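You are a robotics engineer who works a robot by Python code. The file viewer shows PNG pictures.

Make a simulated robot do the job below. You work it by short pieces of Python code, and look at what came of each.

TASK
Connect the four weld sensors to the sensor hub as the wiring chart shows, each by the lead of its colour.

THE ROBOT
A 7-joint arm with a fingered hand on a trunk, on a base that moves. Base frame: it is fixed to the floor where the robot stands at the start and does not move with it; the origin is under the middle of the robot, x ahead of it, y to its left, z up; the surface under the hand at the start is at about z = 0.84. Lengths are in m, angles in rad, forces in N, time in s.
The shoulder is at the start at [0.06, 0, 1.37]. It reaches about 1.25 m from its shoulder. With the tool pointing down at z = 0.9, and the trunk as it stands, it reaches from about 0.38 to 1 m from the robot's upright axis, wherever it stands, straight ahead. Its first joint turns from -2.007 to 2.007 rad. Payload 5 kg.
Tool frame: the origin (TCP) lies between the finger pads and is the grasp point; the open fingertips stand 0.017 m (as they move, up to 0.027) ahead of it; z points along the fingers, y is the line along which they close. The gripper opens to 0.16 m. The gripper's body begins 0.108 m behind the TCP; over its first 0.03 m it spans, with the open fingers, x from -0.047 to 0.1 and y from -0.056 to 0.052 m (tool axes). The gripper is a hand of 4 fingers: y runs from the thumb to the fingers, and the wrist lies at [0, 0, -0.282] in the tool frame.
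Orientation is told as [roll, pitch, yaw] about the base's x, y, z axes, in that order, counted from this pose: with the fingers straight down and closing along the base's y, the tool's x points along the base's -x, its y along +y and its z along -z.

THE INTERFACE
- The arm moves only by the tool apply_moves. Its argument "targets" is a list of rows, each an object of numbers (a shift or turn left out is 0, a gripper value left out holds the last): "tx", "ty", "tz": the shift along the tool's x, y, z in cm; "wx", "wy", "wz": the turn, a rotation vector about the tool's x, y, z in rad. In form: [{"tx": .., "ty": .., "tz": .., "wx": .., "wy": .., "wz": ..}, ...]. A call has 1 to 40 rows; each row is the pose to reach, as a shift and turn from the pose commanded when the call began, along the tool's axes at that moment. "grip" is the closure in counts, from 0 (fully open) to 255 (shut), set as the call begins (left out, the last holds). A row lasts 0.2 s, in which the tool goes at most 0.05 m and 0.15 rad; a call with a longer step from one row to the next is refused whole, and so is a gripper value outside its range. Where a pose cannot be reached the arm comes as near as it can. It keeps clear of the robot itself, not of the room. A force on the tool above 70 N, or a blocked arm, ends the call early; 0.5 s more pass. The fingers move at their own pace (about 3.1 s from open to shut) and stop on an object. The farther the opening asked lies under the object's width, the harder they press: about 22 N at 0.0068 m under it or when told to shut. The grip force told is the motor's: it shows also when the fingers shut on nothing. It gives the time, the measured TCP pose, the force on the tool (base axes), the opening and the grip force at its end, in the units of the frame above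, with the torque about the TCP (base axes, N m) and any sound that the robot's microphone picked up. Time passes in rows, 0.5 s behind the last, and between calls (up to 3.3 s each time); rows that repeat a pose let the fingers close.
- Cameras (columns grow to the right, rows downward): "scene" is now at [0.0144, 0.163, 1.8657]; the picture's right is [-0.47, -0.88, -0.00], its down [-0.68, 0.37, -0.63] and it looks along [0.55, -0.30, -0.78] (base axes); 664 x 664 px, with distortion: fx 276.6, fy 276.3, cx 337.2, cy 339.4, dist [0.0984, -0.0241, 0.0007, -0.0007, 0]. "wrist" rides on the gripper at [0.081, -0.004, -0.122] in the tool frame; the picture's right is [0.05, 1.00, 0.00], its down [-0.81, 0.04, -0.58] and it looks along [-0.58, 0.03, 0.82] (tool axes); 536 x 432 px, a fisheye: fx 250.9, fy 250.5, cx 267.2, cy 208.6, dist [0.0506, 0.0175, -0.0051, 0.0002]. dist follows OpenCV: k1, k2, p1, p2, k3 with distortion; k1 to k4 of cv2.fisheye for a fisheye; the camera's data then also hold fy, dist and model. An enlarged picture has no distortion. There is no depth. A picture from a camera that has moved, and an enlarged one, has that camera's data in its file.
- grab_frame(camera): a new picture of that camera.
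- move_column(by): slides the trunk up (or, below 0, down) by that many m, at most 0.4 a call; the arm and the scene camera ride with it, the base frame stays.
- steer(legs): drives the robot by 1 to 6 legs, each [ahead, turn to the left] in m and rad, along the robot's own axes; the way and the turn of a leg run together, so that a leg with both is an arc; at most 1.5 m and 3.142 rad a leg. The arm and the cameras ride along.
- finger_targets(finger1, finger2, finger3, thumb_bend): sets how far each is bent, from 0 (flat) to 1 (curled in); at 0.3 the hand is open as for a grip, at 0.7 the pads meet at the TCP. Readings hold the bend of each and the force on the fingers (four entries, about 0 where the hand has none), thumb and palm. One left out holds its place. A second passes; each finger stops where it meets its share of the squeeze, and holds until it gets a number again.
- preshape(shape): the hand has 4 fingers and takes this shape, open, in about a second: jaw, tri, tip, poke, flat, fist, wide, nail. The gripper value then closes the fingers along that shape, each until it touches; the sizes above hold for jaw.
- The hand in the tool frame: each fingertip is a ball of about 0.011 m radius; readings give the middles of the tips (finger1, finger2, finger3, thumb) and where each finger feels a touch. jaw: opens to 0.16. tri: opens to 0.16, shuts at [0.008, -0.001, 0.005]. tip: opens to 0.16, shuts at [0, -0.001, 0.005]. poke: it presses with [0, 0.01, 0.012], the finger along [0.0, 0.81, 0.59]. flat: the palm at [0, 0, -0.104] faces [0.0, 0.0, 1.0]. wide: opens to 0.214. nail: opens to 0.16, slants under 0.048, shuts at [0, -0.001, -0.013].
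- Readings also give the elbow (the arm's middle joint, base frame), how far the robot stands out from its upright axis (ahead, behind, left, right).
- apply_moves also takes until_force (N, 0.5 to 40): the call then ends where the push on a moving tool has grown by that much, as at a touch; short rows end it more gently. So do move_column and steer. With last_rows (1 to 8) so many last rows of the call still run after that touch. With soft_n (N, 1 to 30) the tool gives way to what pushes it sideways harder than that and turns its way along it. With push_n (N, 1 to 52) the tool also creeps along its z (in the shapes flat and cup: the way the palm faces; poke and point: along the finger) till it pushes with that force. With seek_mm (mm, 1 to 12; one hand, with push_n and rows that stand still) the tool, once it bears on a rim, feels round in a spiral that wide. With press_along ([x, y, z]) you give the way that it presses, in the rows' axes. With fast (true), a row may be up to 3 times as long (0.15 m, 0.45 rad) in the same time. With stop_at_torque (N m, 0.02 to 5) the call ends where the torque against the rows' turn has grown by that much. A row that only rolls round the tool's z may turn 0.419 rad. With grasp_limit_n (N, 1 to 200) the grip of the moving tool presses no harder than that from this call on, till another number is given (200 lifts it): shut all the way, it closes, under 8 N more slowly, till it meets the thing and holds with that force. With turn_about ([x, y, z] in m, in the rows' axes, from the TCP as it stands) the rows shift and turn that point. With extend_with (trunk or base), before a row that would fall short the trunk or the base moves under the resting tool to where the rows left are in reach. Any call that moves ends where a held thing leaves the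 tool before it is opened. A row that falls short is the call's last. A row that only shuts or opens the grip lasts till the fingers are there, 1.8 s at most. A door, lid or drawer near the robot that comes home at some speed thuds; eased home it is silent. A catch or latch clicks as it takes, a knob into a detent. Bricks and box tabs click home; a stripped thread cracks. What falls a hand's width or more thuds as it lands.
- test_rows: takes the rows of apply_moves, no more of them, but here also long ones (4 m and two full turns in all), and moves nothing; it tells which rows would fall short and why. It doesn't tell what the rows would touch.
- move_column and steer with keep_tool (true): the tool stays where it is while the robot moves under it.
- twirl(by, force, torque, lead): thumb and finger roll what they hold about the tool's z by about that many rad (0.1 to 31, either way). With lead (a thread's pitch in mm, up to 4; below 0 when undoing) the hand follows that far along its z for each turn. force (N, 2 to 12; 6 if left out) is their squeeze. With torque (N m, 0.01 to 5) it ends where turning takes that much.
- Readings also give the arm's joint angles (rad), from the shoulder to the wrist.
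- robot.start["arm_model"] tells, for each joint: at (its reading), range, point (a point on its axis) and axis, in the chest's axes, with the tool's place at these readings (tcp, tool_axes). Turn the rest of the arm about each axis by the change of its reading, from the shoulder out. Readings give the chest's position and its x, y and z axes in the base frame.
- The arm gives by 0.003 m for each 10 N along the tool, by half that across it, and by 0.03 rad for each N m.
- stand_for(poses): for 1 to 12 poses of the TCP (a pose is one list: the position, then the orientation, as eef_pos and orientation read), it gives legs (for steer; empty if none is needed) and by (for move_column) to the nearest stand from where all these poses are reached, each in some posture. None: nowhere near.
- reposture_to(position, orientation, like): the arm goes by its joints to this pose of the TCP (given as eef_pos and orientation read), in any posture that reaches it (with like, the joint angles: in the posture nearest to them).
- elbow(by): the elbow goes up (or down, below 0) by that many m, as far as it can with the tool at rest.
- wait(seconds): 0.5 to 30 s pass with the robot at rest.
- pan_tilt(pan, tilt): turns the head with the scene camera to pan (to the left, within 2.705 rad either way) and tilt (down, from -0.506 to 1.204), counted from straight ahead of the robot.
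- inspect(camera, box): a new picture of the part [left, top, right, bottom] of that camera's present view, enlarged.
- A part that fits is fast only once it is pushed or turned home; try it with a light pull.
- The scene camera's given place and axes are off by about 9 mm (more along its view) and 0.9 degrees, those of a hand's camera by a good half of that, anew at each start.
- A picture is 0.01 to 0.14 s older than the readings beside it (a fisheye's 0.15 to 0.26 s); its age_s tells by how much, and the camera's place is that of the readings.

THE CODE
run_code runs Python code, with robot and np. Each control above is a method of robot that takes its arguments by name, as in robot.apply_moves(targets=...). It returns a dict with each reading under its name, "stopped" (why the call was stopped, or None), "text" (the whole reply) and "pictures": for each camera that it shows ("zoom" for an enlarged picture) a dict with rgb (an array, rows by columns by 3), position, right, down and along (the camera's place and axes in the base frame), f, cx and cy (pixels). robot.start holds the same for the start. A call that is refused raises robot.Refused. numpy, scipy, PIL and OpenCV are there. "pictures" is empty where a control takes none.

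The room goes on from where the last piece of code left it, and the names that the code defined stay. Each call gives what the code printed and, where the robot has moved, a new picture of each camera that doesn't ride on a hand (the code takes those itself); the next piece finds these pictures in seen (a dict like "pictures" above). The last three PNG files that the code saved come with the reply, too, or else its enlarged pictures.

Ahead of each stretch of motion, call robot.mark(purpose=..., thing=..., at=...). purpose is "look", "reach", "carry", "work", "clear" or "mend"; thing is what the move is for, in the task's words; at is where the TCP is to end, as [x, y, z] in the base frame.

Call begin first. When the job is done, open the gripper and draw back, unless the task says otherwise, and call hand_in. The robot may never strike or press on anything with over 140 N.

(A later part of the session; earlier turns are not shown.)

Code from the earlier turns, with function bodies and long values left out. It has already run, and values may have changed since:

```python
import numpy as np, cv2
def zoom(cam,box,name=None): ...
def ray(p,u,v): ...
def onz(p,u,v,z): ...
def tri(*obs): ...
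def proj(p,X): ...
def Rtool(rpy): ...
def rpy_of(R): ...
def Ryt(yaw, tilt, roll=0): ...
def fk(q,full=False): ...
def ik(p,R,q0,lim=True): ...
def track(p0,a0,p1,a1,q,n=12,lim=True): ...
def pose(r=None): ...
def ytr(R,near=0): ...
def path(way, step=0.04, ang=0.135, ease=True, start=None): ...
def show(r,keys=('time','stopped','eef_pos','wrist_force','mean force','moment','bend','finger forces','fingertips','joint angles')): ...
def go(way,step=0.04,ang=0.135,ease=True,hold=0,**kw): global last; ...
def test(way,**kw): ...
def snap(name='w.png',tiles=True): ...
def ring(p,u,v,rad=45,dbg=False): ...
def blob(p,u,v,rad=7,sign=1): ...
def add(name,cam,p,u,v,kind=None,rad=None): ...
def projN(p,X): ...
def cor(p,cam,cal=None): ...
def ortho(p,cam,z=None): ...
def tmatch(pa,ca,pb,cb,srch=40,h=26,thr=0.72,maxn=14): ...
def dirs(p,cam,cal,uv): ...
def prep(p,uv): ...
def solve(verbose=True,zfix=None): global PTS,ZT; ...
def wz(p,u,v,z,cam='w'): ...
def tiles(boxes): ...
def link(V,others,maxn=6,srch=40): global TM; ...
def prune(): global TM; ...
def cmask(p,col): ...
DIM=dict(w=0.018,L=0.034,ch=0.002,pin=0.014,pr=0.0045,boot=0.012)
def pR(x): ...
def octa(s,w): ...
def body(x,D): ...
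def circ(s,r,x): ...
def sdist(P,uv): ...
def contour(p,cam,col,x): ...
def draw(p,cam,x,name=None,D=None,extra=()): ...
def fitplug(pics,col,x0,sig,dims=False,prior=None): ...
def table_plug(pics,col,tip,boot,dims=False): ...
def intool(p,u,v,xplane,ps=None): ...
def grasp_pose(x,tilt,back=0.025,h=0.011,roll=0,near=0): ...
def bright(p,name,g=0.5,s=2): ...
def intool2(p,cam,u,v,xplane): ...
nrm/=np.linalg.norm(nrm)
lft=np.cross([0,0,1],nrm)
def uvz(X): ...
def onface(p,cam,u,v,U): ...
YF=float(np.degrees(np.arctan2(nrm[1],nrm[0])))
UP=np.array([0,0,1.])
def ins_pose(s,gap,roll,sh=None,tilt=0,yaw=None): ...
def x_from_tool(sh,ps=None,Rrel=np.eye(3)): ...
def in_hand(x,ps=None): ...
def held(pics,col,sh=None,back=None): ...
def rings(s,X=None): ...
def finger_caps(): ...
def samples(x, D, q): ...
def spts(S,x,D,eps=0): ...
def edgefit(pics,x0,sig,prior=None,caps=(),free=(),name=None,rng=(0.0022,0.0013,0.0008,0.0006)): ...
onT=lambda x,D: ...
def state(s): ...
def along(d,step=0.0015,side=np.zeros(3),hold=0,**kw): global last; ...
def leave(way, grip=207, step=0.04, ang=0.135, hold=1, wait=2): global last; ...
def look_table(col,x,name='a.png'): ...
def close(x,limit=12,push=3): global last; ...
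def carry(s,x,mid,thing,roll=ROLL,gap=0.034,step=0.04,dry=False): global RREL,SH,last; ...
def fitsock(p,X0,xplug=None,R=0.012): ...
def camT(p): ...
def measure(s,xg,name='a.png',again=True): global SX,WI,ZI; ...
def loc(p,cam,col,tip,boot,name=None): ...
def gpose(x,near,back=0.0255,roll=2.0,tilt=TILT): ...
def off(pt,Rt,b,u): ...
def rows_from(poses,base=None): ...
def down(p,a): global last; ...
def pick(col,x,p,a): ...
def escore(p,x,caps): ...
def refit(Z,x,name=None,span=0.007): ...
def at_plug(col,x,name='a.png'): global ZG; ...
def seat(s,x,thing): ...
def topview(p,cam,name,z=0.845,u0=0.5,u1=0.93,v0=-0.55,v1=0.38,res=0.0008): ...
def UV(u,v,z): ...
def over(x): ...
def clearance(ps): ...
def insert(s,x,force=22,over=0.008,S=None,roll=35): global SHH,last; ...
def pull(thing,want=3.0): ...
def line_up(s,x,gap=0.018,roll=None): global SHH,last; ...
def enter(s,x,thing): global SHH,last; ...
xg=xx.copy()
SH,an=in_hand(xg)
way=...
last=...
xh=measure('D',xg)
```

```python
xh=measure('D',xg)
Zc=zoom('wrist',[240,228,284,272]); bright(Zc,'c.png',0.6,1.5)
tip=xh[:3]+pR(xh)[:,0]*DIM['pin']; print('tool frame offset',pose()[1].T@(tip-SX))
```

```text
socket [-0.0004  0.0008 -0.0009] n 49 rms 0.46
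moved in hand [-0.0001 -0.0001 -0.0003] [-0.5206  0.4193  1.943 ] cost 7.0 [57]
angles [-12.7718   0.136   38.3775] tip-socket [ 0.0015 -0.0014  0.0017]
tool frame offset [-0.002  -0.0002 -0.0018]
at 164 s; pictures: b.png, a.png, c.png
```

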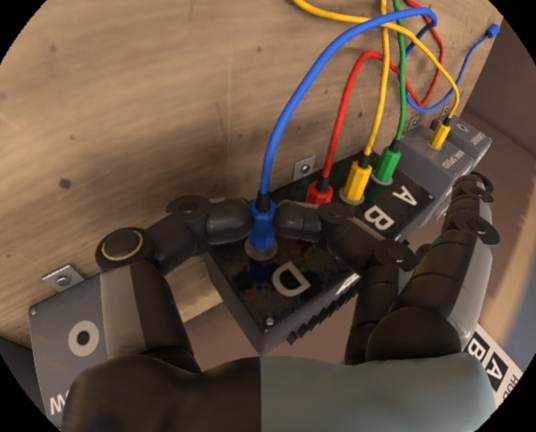

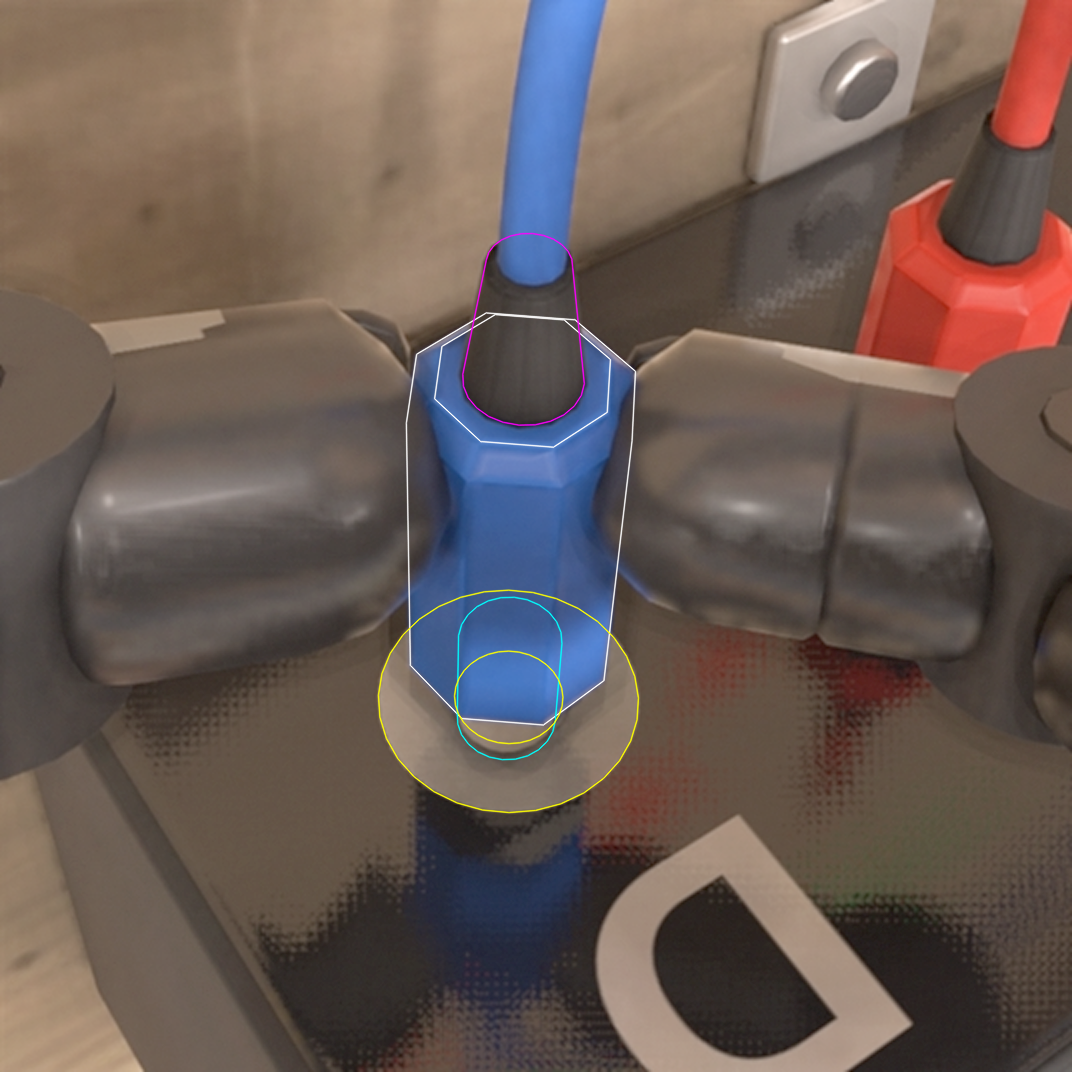

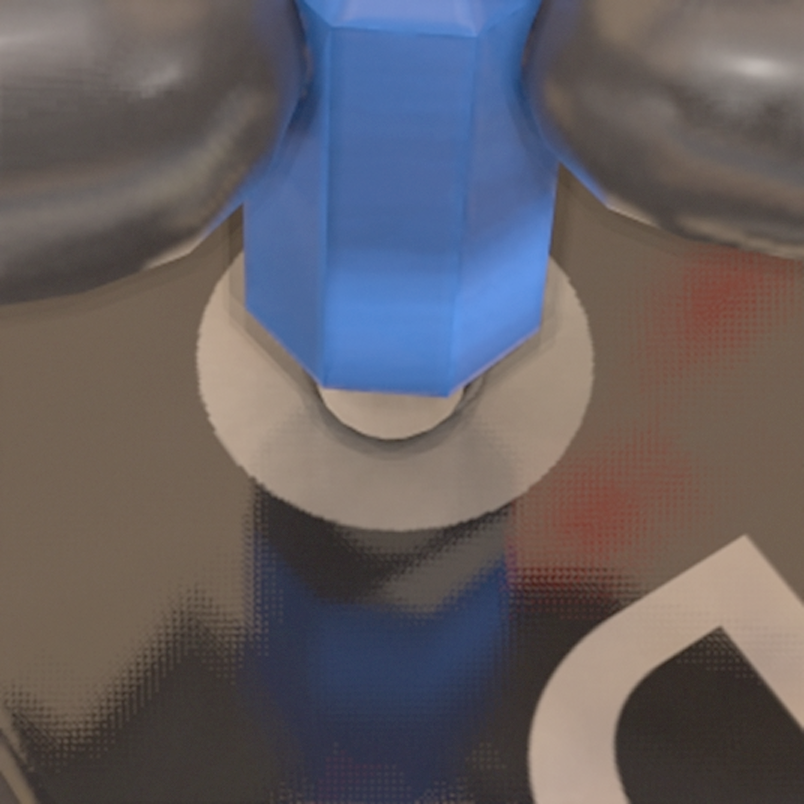

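```python
q0=np.array([1.23, 1.752, 1.237, 1.114, -0.897, 0.946, -1.707]);q1=np.array([1.192, 1.756, 1.246, 1.056, -0.88, 0.97, -1.716]); q2=np.array(last['joint angles'])
f0,f1,f2=fk(q0),fk(q1),fk(q2); print(f1[0],f2[0]); print(uvz(f1[0]-f0[0]),uvz(f2[0]-f1[0]))
q=cor(ZI,'w'); d=tip-q['position']; t=(SX-q['position'])@nrm/(d@nrm); T=q['position']+d*t; print(uvz(T-SX),pose()[1].T@(T-SX))
tip13=xh[:3]+pR(xh)[:,0]*0.013; d=tip13-q['position']; t=(SX-q['position'])@nrm/(d@nrm); T=q['position']+d*t; print(uvz(T-SX),pose()[1].T@(T-SX))
print(np.degrees(np.arccos(d@nrm/np.linalg.norm(d))))
```

```text
[ 0.7995 -0.3875  0.8732] [ 0.8049 -0.3913  0.8754]
[0.0144 0.0028 0.0013] [ 0.0061 -0.0026  0.0021]
[-0.     -0.002   0.0024] [-0.0007 -0.0002 -0.003 ]
[ 0.     -0.0016  0.0019] [-0.0006 -0.0002 -0.0024]
31.841548662032984
at 164 s; pictures: none, as the robot has not moved
```

```python
pt,Rt=pose(); side=lft*0.0016-UP*0.0019
robot.mark(purpose='mend',thing='blue plug: off the rim and onto the middle of socket D',at=[float(v) for v in pt-nrm*0.0015+side])
last=robot.apply_moves(targets=rows_from([(pt-nrm*0.0018+side*0.4,Rt),(pt-nrm*0.0018+side,Rt)])); show(last)
print(uvz(fk(np.array(last['joint angles']))[0]-f2[0]))
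xh=measure('D',xg)
```

```text
time=164.7; eef_pos=[0.8047, -0.3884, 0.8797]; wrist_force=[-0.6, 0.4, -0.3]; moment=[0.05, -0.04, -0.05]; bend=[0.0, 0.74, 0.01, 0.56]; finger forces=[0.0, 18.8, 0.0, 0.0, 17.9, 0.1]; fingertips=[[0.0305, 0.1258, -0.0163], [0.0, 0.0128, -0.0121], [-0.0297, 0.1256, -0.0148], [-0.0002, -0.0197, -0.0136]]; joint angles=[1.182, 1.756, 1.246, 1.037, -0.873, 0.976, -1.724] ytr [-12.92  13.3   35.24]
[-0.0021  0.0009 -0.0021]
socket [ 0.0002  0.002  -0.0012] n 49 rms 0.45
moved in hand [-0.0001 -0.0002 -0.0002] [-0.4654  0.1705  1.5796] cost 7.2 [56]
angles [-12.606   -0.1535  38.0473] tip-socket [ 0.0009 -0.0012  0.0008]
at 165 s; pictures: scene, b.png, a.png
```

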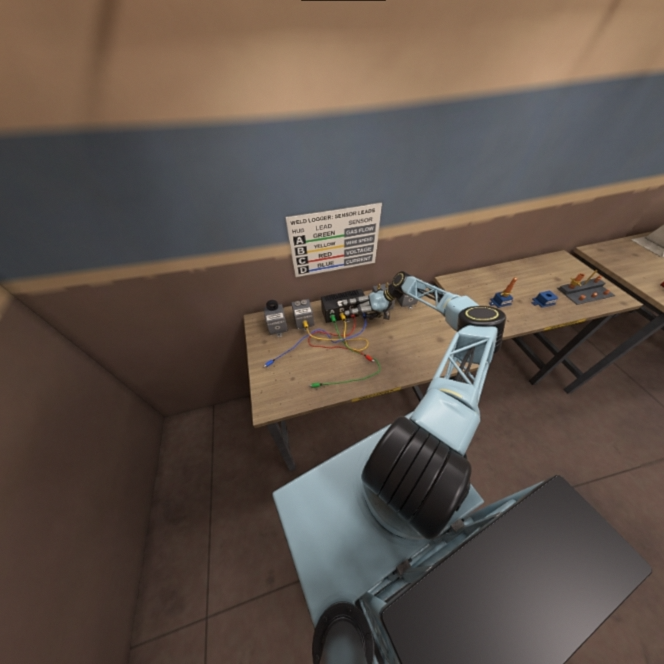

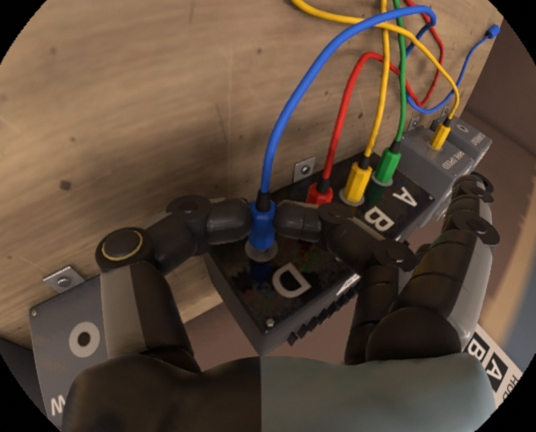

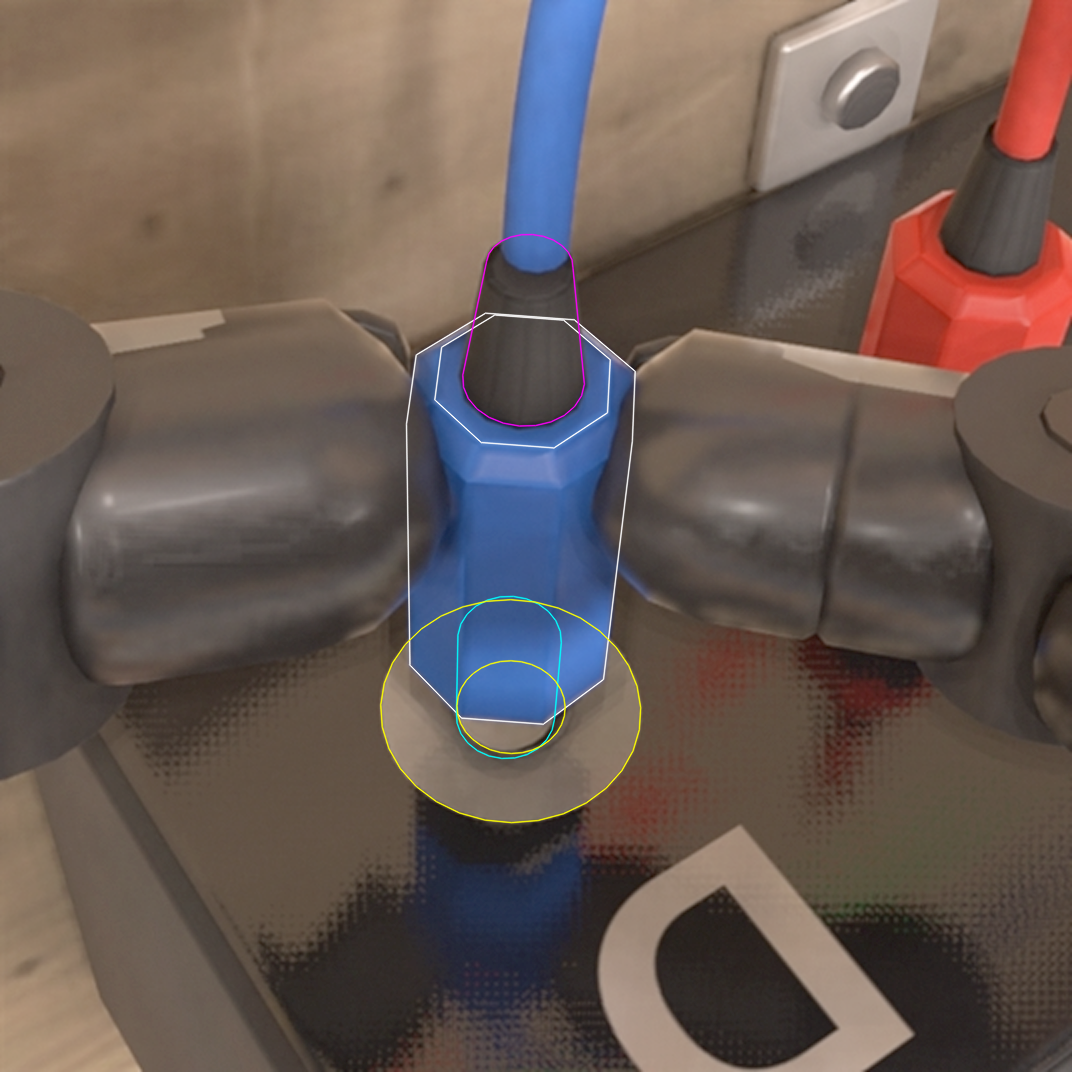

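```python
print(ZI.get('age_s'),WI.get('age_s'),ZI['position'])
xh=measure('D',xg); print(ZI.get('age_s'),ZI['position'])
Zc=zoom('wrist',[240,228,284,272]); bright(Zc,'c.png',0.6,1.5)
```

```text
0.215 0.215 [ 0.6863 -0.4251  0.96  ]
socket [ 0.0001  0.002  -0.0011] n 49 rms 0.41
moved in hand [-0.0001 -0.0001 -0.0002] [-0.4473  0.1711  1.8233] cost 7.1 [56]
angles [-12.5879  -0.1529  38.291 ] tip-socket [ 0.001  -0.0012  0.0008]
0.215 [ 0.6863 -0.4251  0.96  ]
at 165 s; pictures: b.png, a.png, c.png
```

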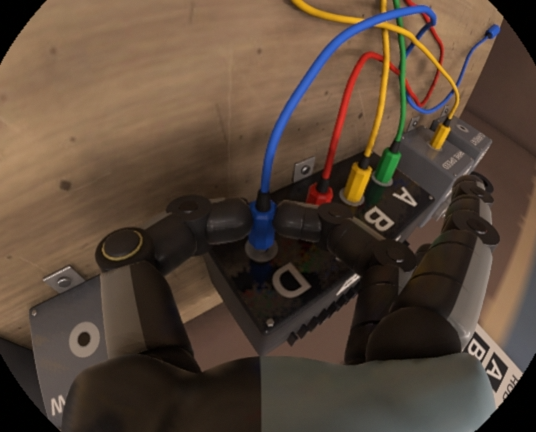

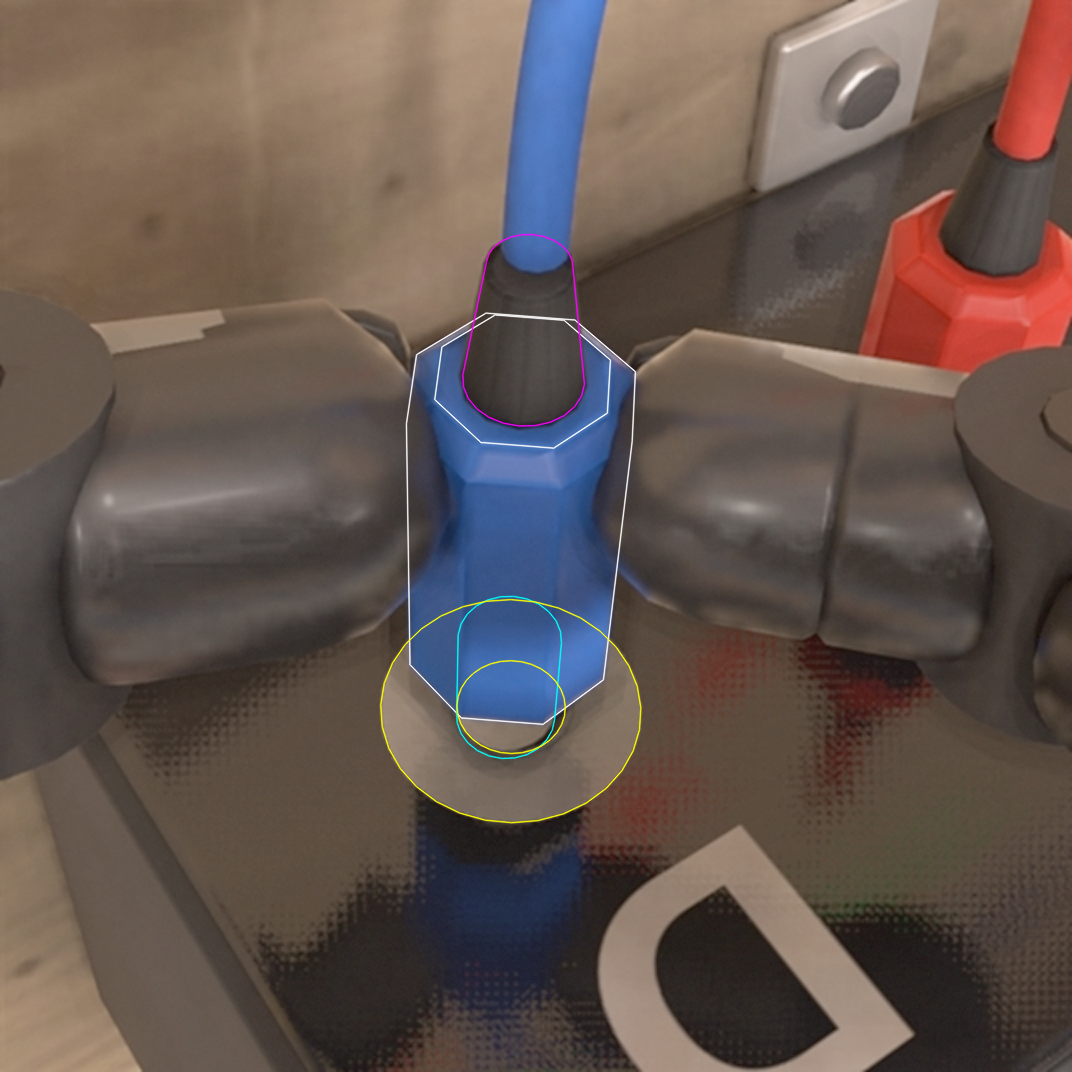

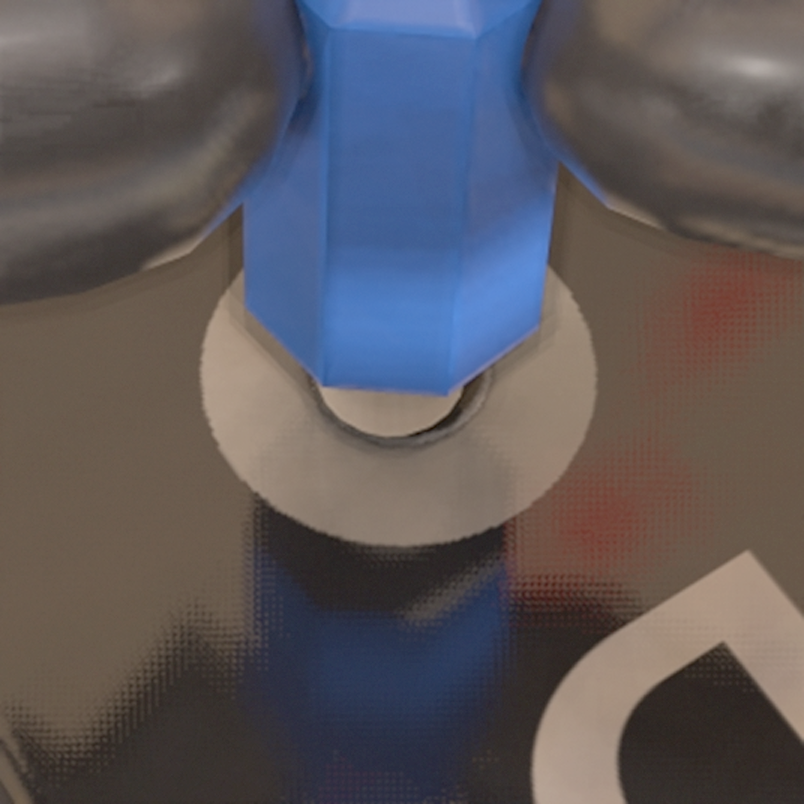

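```python
last=robot.wait(seconds=0.5); show(last)
print(uvz(fk(np.array(last['joint angles']))[0]-f2[0]))
xh=measure('D',xg)
Zc=zoom('wrist',[240,228,284,272]); bright(Zc,'c.png',0.6,1.5)
```

```text
time=165.2; eef_pos=[0.8045, -0.3885, 0.8798]; wrist_force=[-0.1, 0.6, -0.3]; mean force=[0.39, 0.19, -0.05]; moment=[0.01, -0.03, 0.01]; bend=[0.0, 0.74, 0.01, 0.56]; finger forces=[0.0, 18.8, 0.1, 0.0, 17.9, 0.0]; fingertips=[[0.0305, 0.1258, -0.0163], [0.0, 0.0128, -0.0121], [-0.0297, 0.1256, -0.0148], [-0.0002, -0.0197, -0.0136]]; joint angles=[1.182, 1.756, 1.246, 1.037, -0.873, 0.976, -1.724] ytr [-12.8   13.3   35.24]
[-0.0021  0.0009 -0.0021]
socket [ 0.0004  0.0009 -0.0002] n 49 rms 0.46
moved in hand [-0.0001 -0.0001 -0.0002] [-0.3313  0.1958  1.5604] cost 10.2 [57]
angles [-12.4545  -0.1344  38.0287] tip-socket [ 0.0006 -0.0001 -0.0001]
at 165 s; pictures: scene, b.png, a.png, c.png
```

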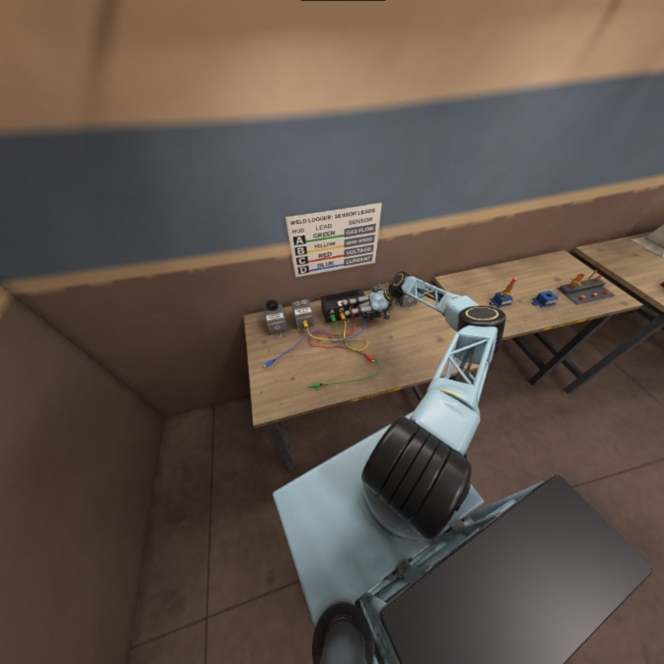

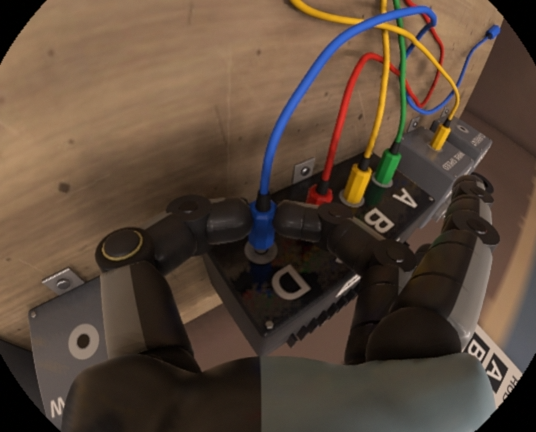

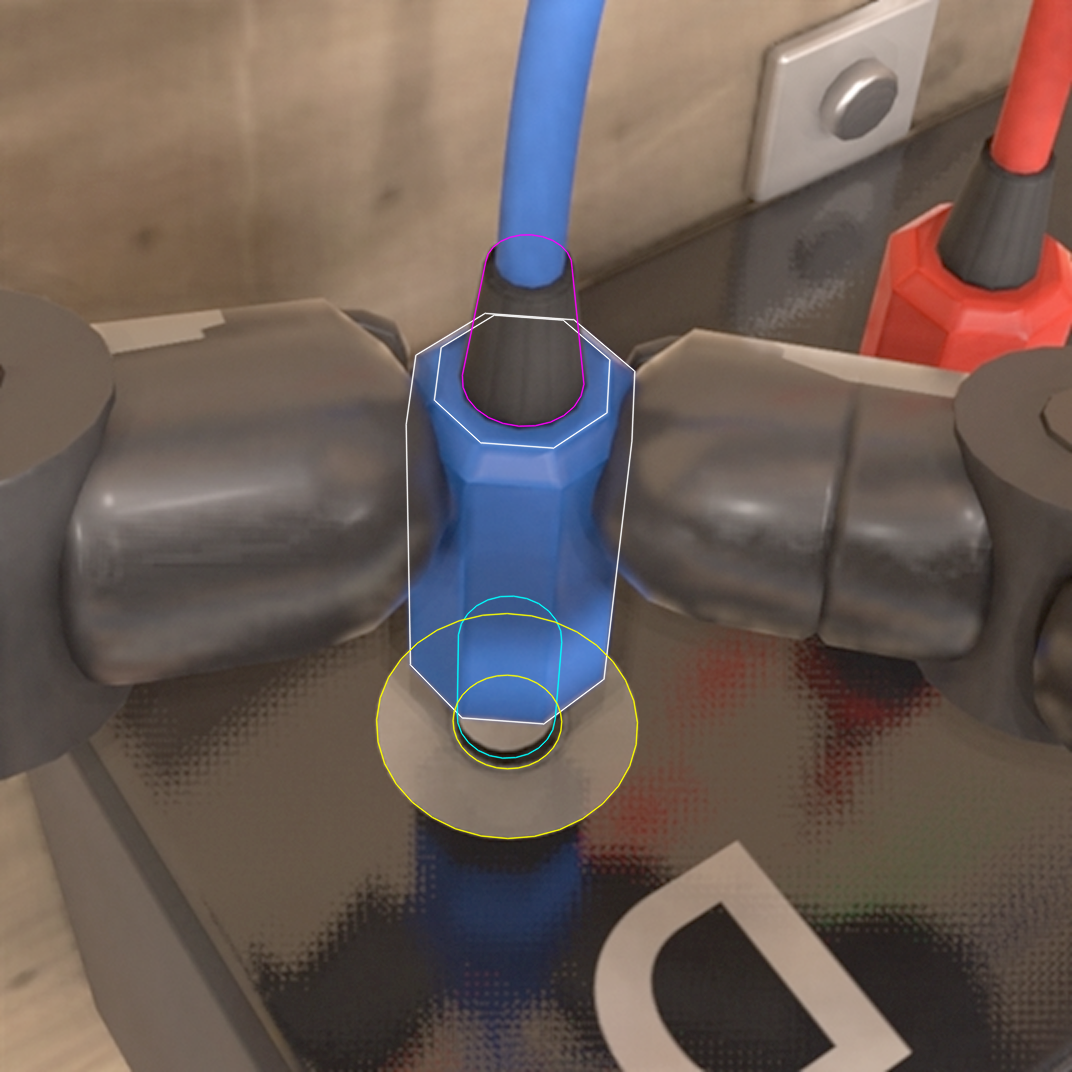

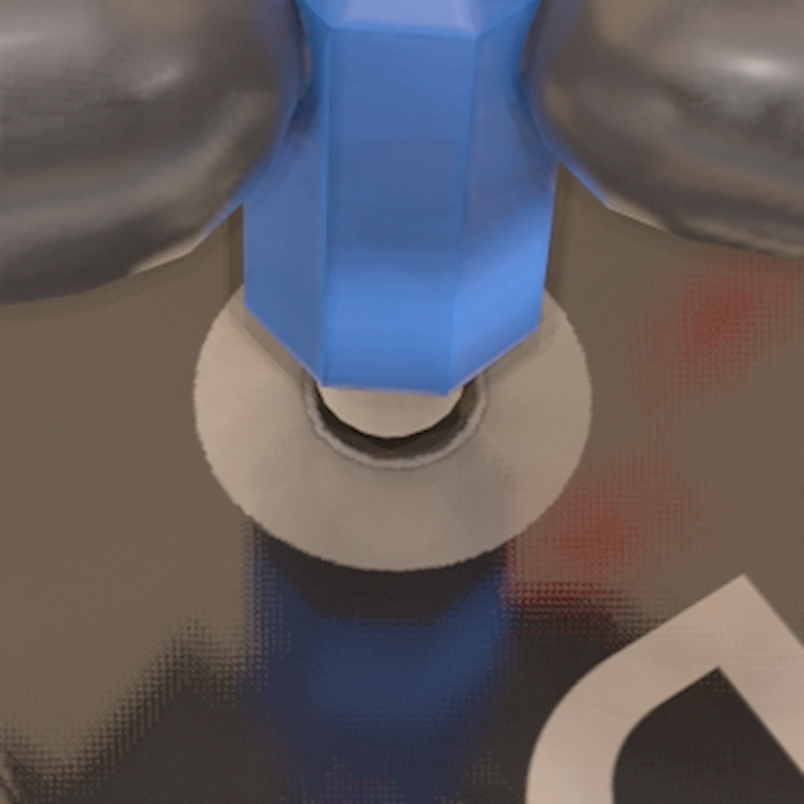

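```python
q=cor(ZI,'w'); tip=xh[:3]+pR(xh)[:,0]*DIM['pin']; print(projN(q,tip),projN(q,SX)); Rt=pose()[1]
for g in (-0.0006,0,0.001,0.002):
    d=tip-q['position']; t=((SX-q['position'])@nrm-g)/(d@nrm); T=q['position']+d*t; print(g,uvz(T-SX))
print(in_hand(xh))
```

```text
[252.4244 361.4795] [253.2451 360.0835]
-0.0006 [ 0.0006 -0.0001 -0.0001]
0 [ 0.     -0.0003  0.0002]
0.001 [-0.001  -0.0007  0.0007]
0.002 [-0.002  -0.001   0.0012]
(array([-0.0243, -0.0018, -0.0018]), array([  0.2118, -13.6095,   2.8332]))
at 165 s; pictures: none, as the robot has not moved
```

```python
x2=xh.copy(); want=SX-nrm*0.0015-lft*0.0003+UP*0.0004; x2[:3]+=want-tip
robot.mark(purpose='work',thing='push the blue plug home in socket D',at=[float(v) for v in pose()[0]+nrm*0.0155])
enter('D',x2,'blue plug in D')
```

```text
time=166.9; stopped=stopped in row 6: the force on the tool changed by as much as was asked; the commanded pose now lies on the row's line, as far along as the tool got; eef_pos=[0.8112, -0.3894, 0.8803]; wrist_force=[2.0, -0.6, 0.3]; moment=[-0.01, 0.02, 0.02]; bend=[0.0, 0.74, 0.01, 0.56]; finger forces=[0.0, 18.4, 0.0, 0.0, 17.9, 0.0]; fingertips=[[0.0305, 0.1258, -0.0163], [0.0, 0.0128, -0.0121], [-0.0297, 0.1256, -0.0148], [-0.0002, -0.0197, -0.0136]]; joint angles=[1.166, 1.758, 1.248, 1.012, -0.864, 0.983, -1.733] ytr [-12.8   13.3   35.24]
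pin in by 0.0052 F [ 2.1 -0.1  0.3]
time=168.8; eef_pos=[0.8199, -0.3919, 0.8802]; wrist_force=[-6.3, 1.2, 1.2]; moment=[-0.02, -0.09, -0.02]; bend=[0.0, 0.74, 0.01, 0.56]; finger forces=[0.1, 19.7, 0.0, 0.0, 18.7, 0.0]; fingertips=[[0.0305, 0.1258, -0.0163], [0.0, 0.0128, -0.0121], [-0.0297, 0.1256, -0.0148], [0.0003, -0.0206, -0.0152]]; joint angles=[1.14, 1.761, 1.253, 0.967, -0.852, 0.995, -1.749] ytr [-12.72  13.44  35.23]
['heard: snap'] [None, [0.0007, 0.0051, -0.0113], None, [0.0009, -0.0108, -0.0115]] moved 0.009 of 0.0088 F [-6.4 -0.2  1.2]
time=169.8; eef_pos=[0.8186, -0.3908, 0.8799]; wrist_force=[5.6, -2.7, 0.8]; moment=[0.03, 0.03, 0.05]; bend=[0.0, 0.74, 0.01, 0.56]; finger forces=[0.1, 18.1, 0.0, 0.0, 17.1, 0.1]; fingertips=[[0.0305, 0.1258, -0.0163], [0.0, 0.0128, -0.0121], [-0.0297, 0.1256, -0.0148], [0.0003, -0.0206, -0.0152]]; joint angles=[1.143, 1.759, 1.25, 0.974, -0.852, 0.993, -1.747] ytr [-12.72  13.44  35.23]
pull F(u,v,z) [ 6.1 -1.4  0.8]
at 170 s; pictures: scene, a.png, b.png
```

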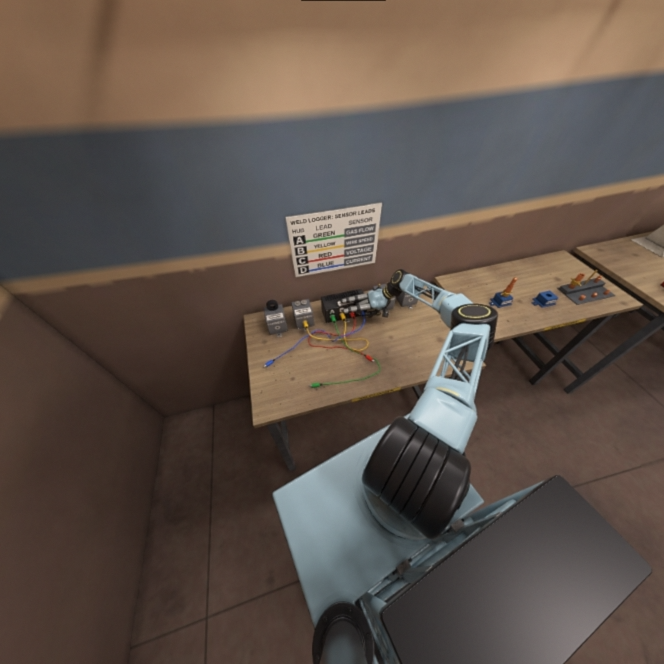

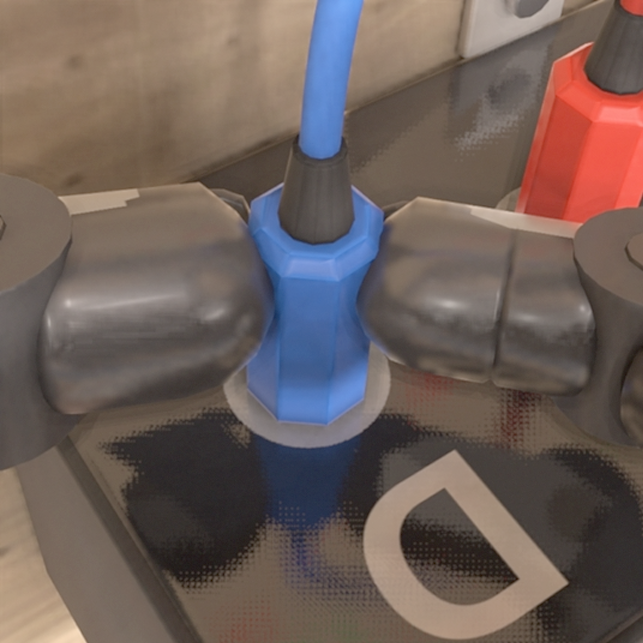

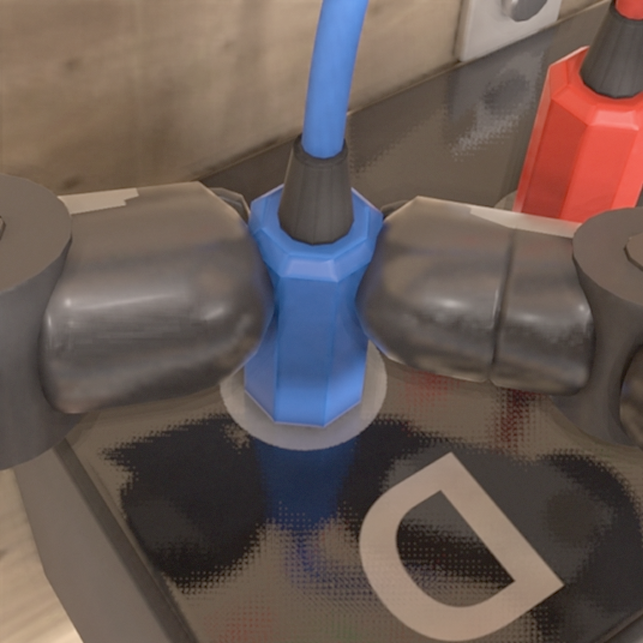

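```python
SO=zoom('scene',[255,290,415,420]); topview(SO,'s','a.png')
ZS=zoom('scene',[254,350,284,380],'b.png')
```

```text
at 170 s; pictures: a.png, b.png
```

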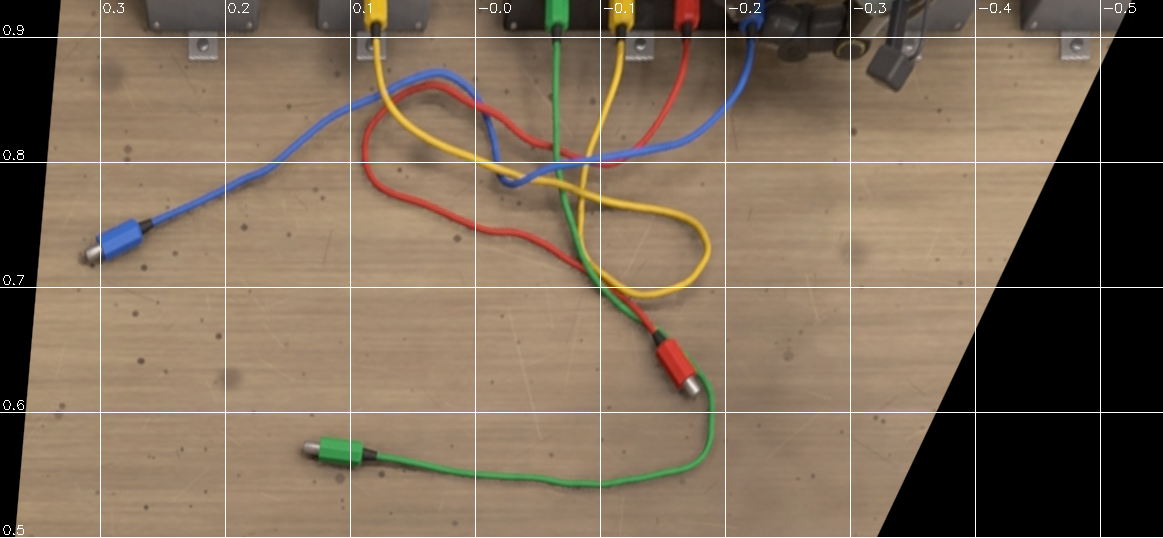

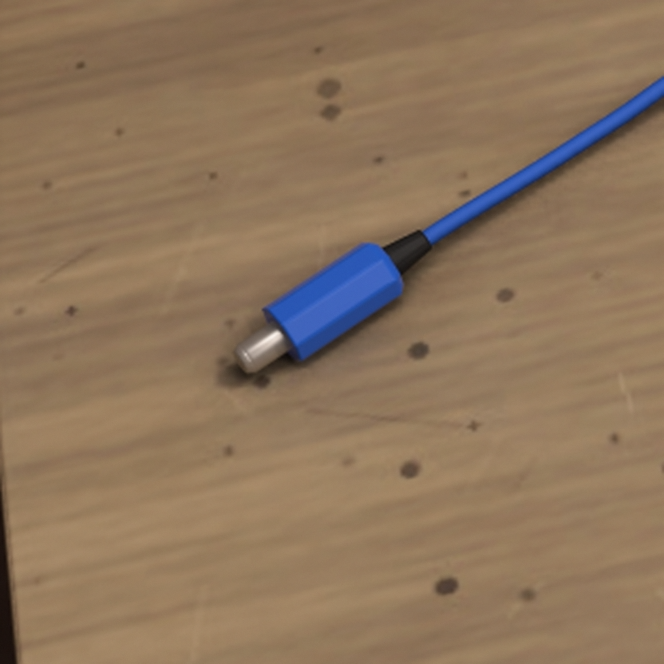

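```python
x=loc(ZS,'s','blue',(243,361),(426,238),'a.png')
p,a=gpose(x,100,back=0.0255,roll=1.8); print(uvz(p),a)
pt,Rt=pose()
way=[(off(pt,Rt,0.008,0.02),(YF,14,34)),(off(pt,Rt,0.05,0.055),(YF+5,14,28)),(UV(0.785,-0.05,0.965),(25,14,15)),(UV(0.755,0.15,0.955),(70,14,6)),(p+UP*0.055-lft*0.012,(a[0]-6,14,2.5)),(p+UP*0.026,a)]
test(way); clearance(path(way))
```

```text
blue [0.7766 0.1303 0.8481] 103.86299538703322 3.3 [96]
[0.7376 0.2788 0.8415] (np.float64(103.86299538703322), 14, 1.8)
20 every row is in reach
fingertips at the last pose, as now bent (base frame): [[0.667, 0.047, 0.879], [0.77, 0.103, 0.878], [0.655, 0.104, 0.891], [0.802, 0.11, 0.879]]
u,v,z [ 0.874 -0.21   0.894] yaw -13.0 table 0.035 face -0.009
u,v,z [ 0.822 -0.229  0.928] yaw -6.0 table 0.075 face 0.073
u,v,z [ 0.809 -0.166  0.951] yaw 6.0 table 0.104 face 0.075
u,v,z [ 0.793 -0.093  0.962] yaw 17.0 table 0.119 face -
u,v,z [ 0.78  -0.021  0.965] yaw 31.0 table 0.123 face -
u,v,z [0.77  0.044 0.963] yaw 45.0 table 0.116 face -
u,v,z [0.761 0.106 0.959] yaw 60.0 table 0.108 face -
u,v,z [0.752 0.169 0.952] yaw 74.0 table 0.097 face 0.24
u,v,z [0.741 0.236 0.923] yaw 89.0 table 0.065 face 0.105
u,v,z [0.737 0.275 0.88 ] yaw -258.0 table 0.019 face 0.08
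at 170 s; pictures: scene, a.png
```

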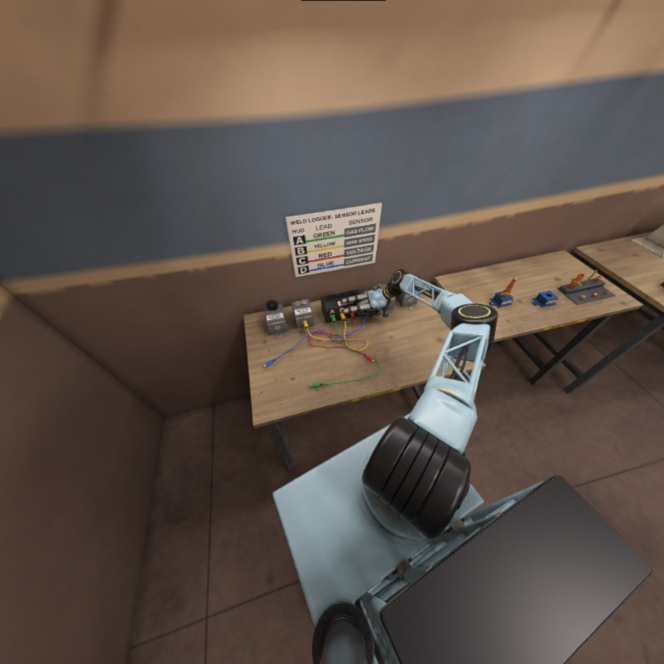

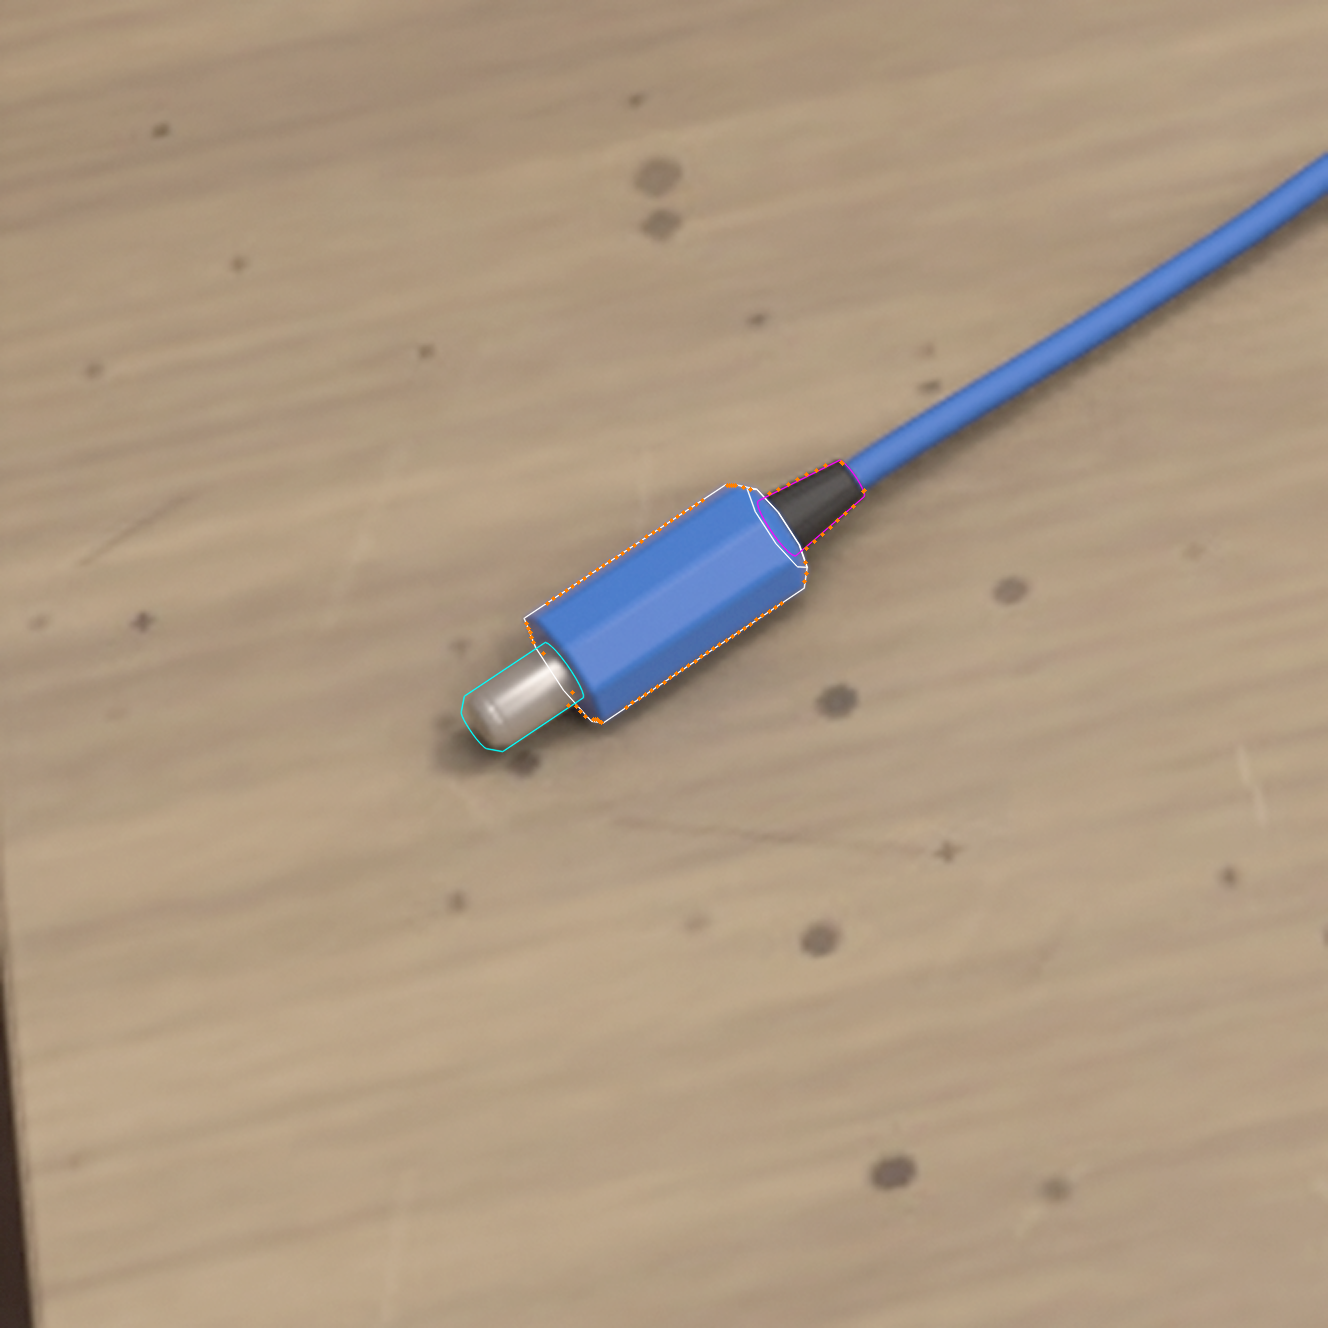

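```python
robot.mark(purpose='reach',thing='blue lead: loose plug',at=[float(v) for v in p])
leave(way,hold=1)
x=over(x); p,a=gpose(x,100,back=0.0255,roll=1.8); print(p-pose()[0],a)
```

```text
23 rows
time=175.8; eef_pos=[0.7803, 0.1079, 0.8666]; wrist_force=[-0.8, -0.1, -0.5]; moment=[0.01, 0.0, 0.04]; bend=[0.02, 0.68, 0.03, 0.52]; finger forces=[0.0, 0.0, 0.0, 0.0, 0.0, 0.0]; fingertips=[[0.029, 0.1242, -0.0151], [-0.0005, 0.0263, -0.0119], [-0.0306, 0.1217, -0.0115], [-0.0002, -0.0278, -0.0135]]; joint angles=[0.59, 1.648, 1.166, 1.421, -1.34, 1.059, -2.641] ytr [103.75  13.76   1.84]
plug [0.7787 0.1271 0.8474] [103.7507   0.1862  -0.8092] 39.9 [114] score 3.05 in hand [-0.0139 -0.0036  0.023 ] [  0.0028 -13.572   -2.6451]
shift [ 0.0021 -0.0032 -0.0007] -0.11233552606121473
[ 0.0028 -0.0026 -0.0251] (np.float64(103.75065986097201), 14, 1.8)
at 176 s; pictures: scene, c.png, a.png
```

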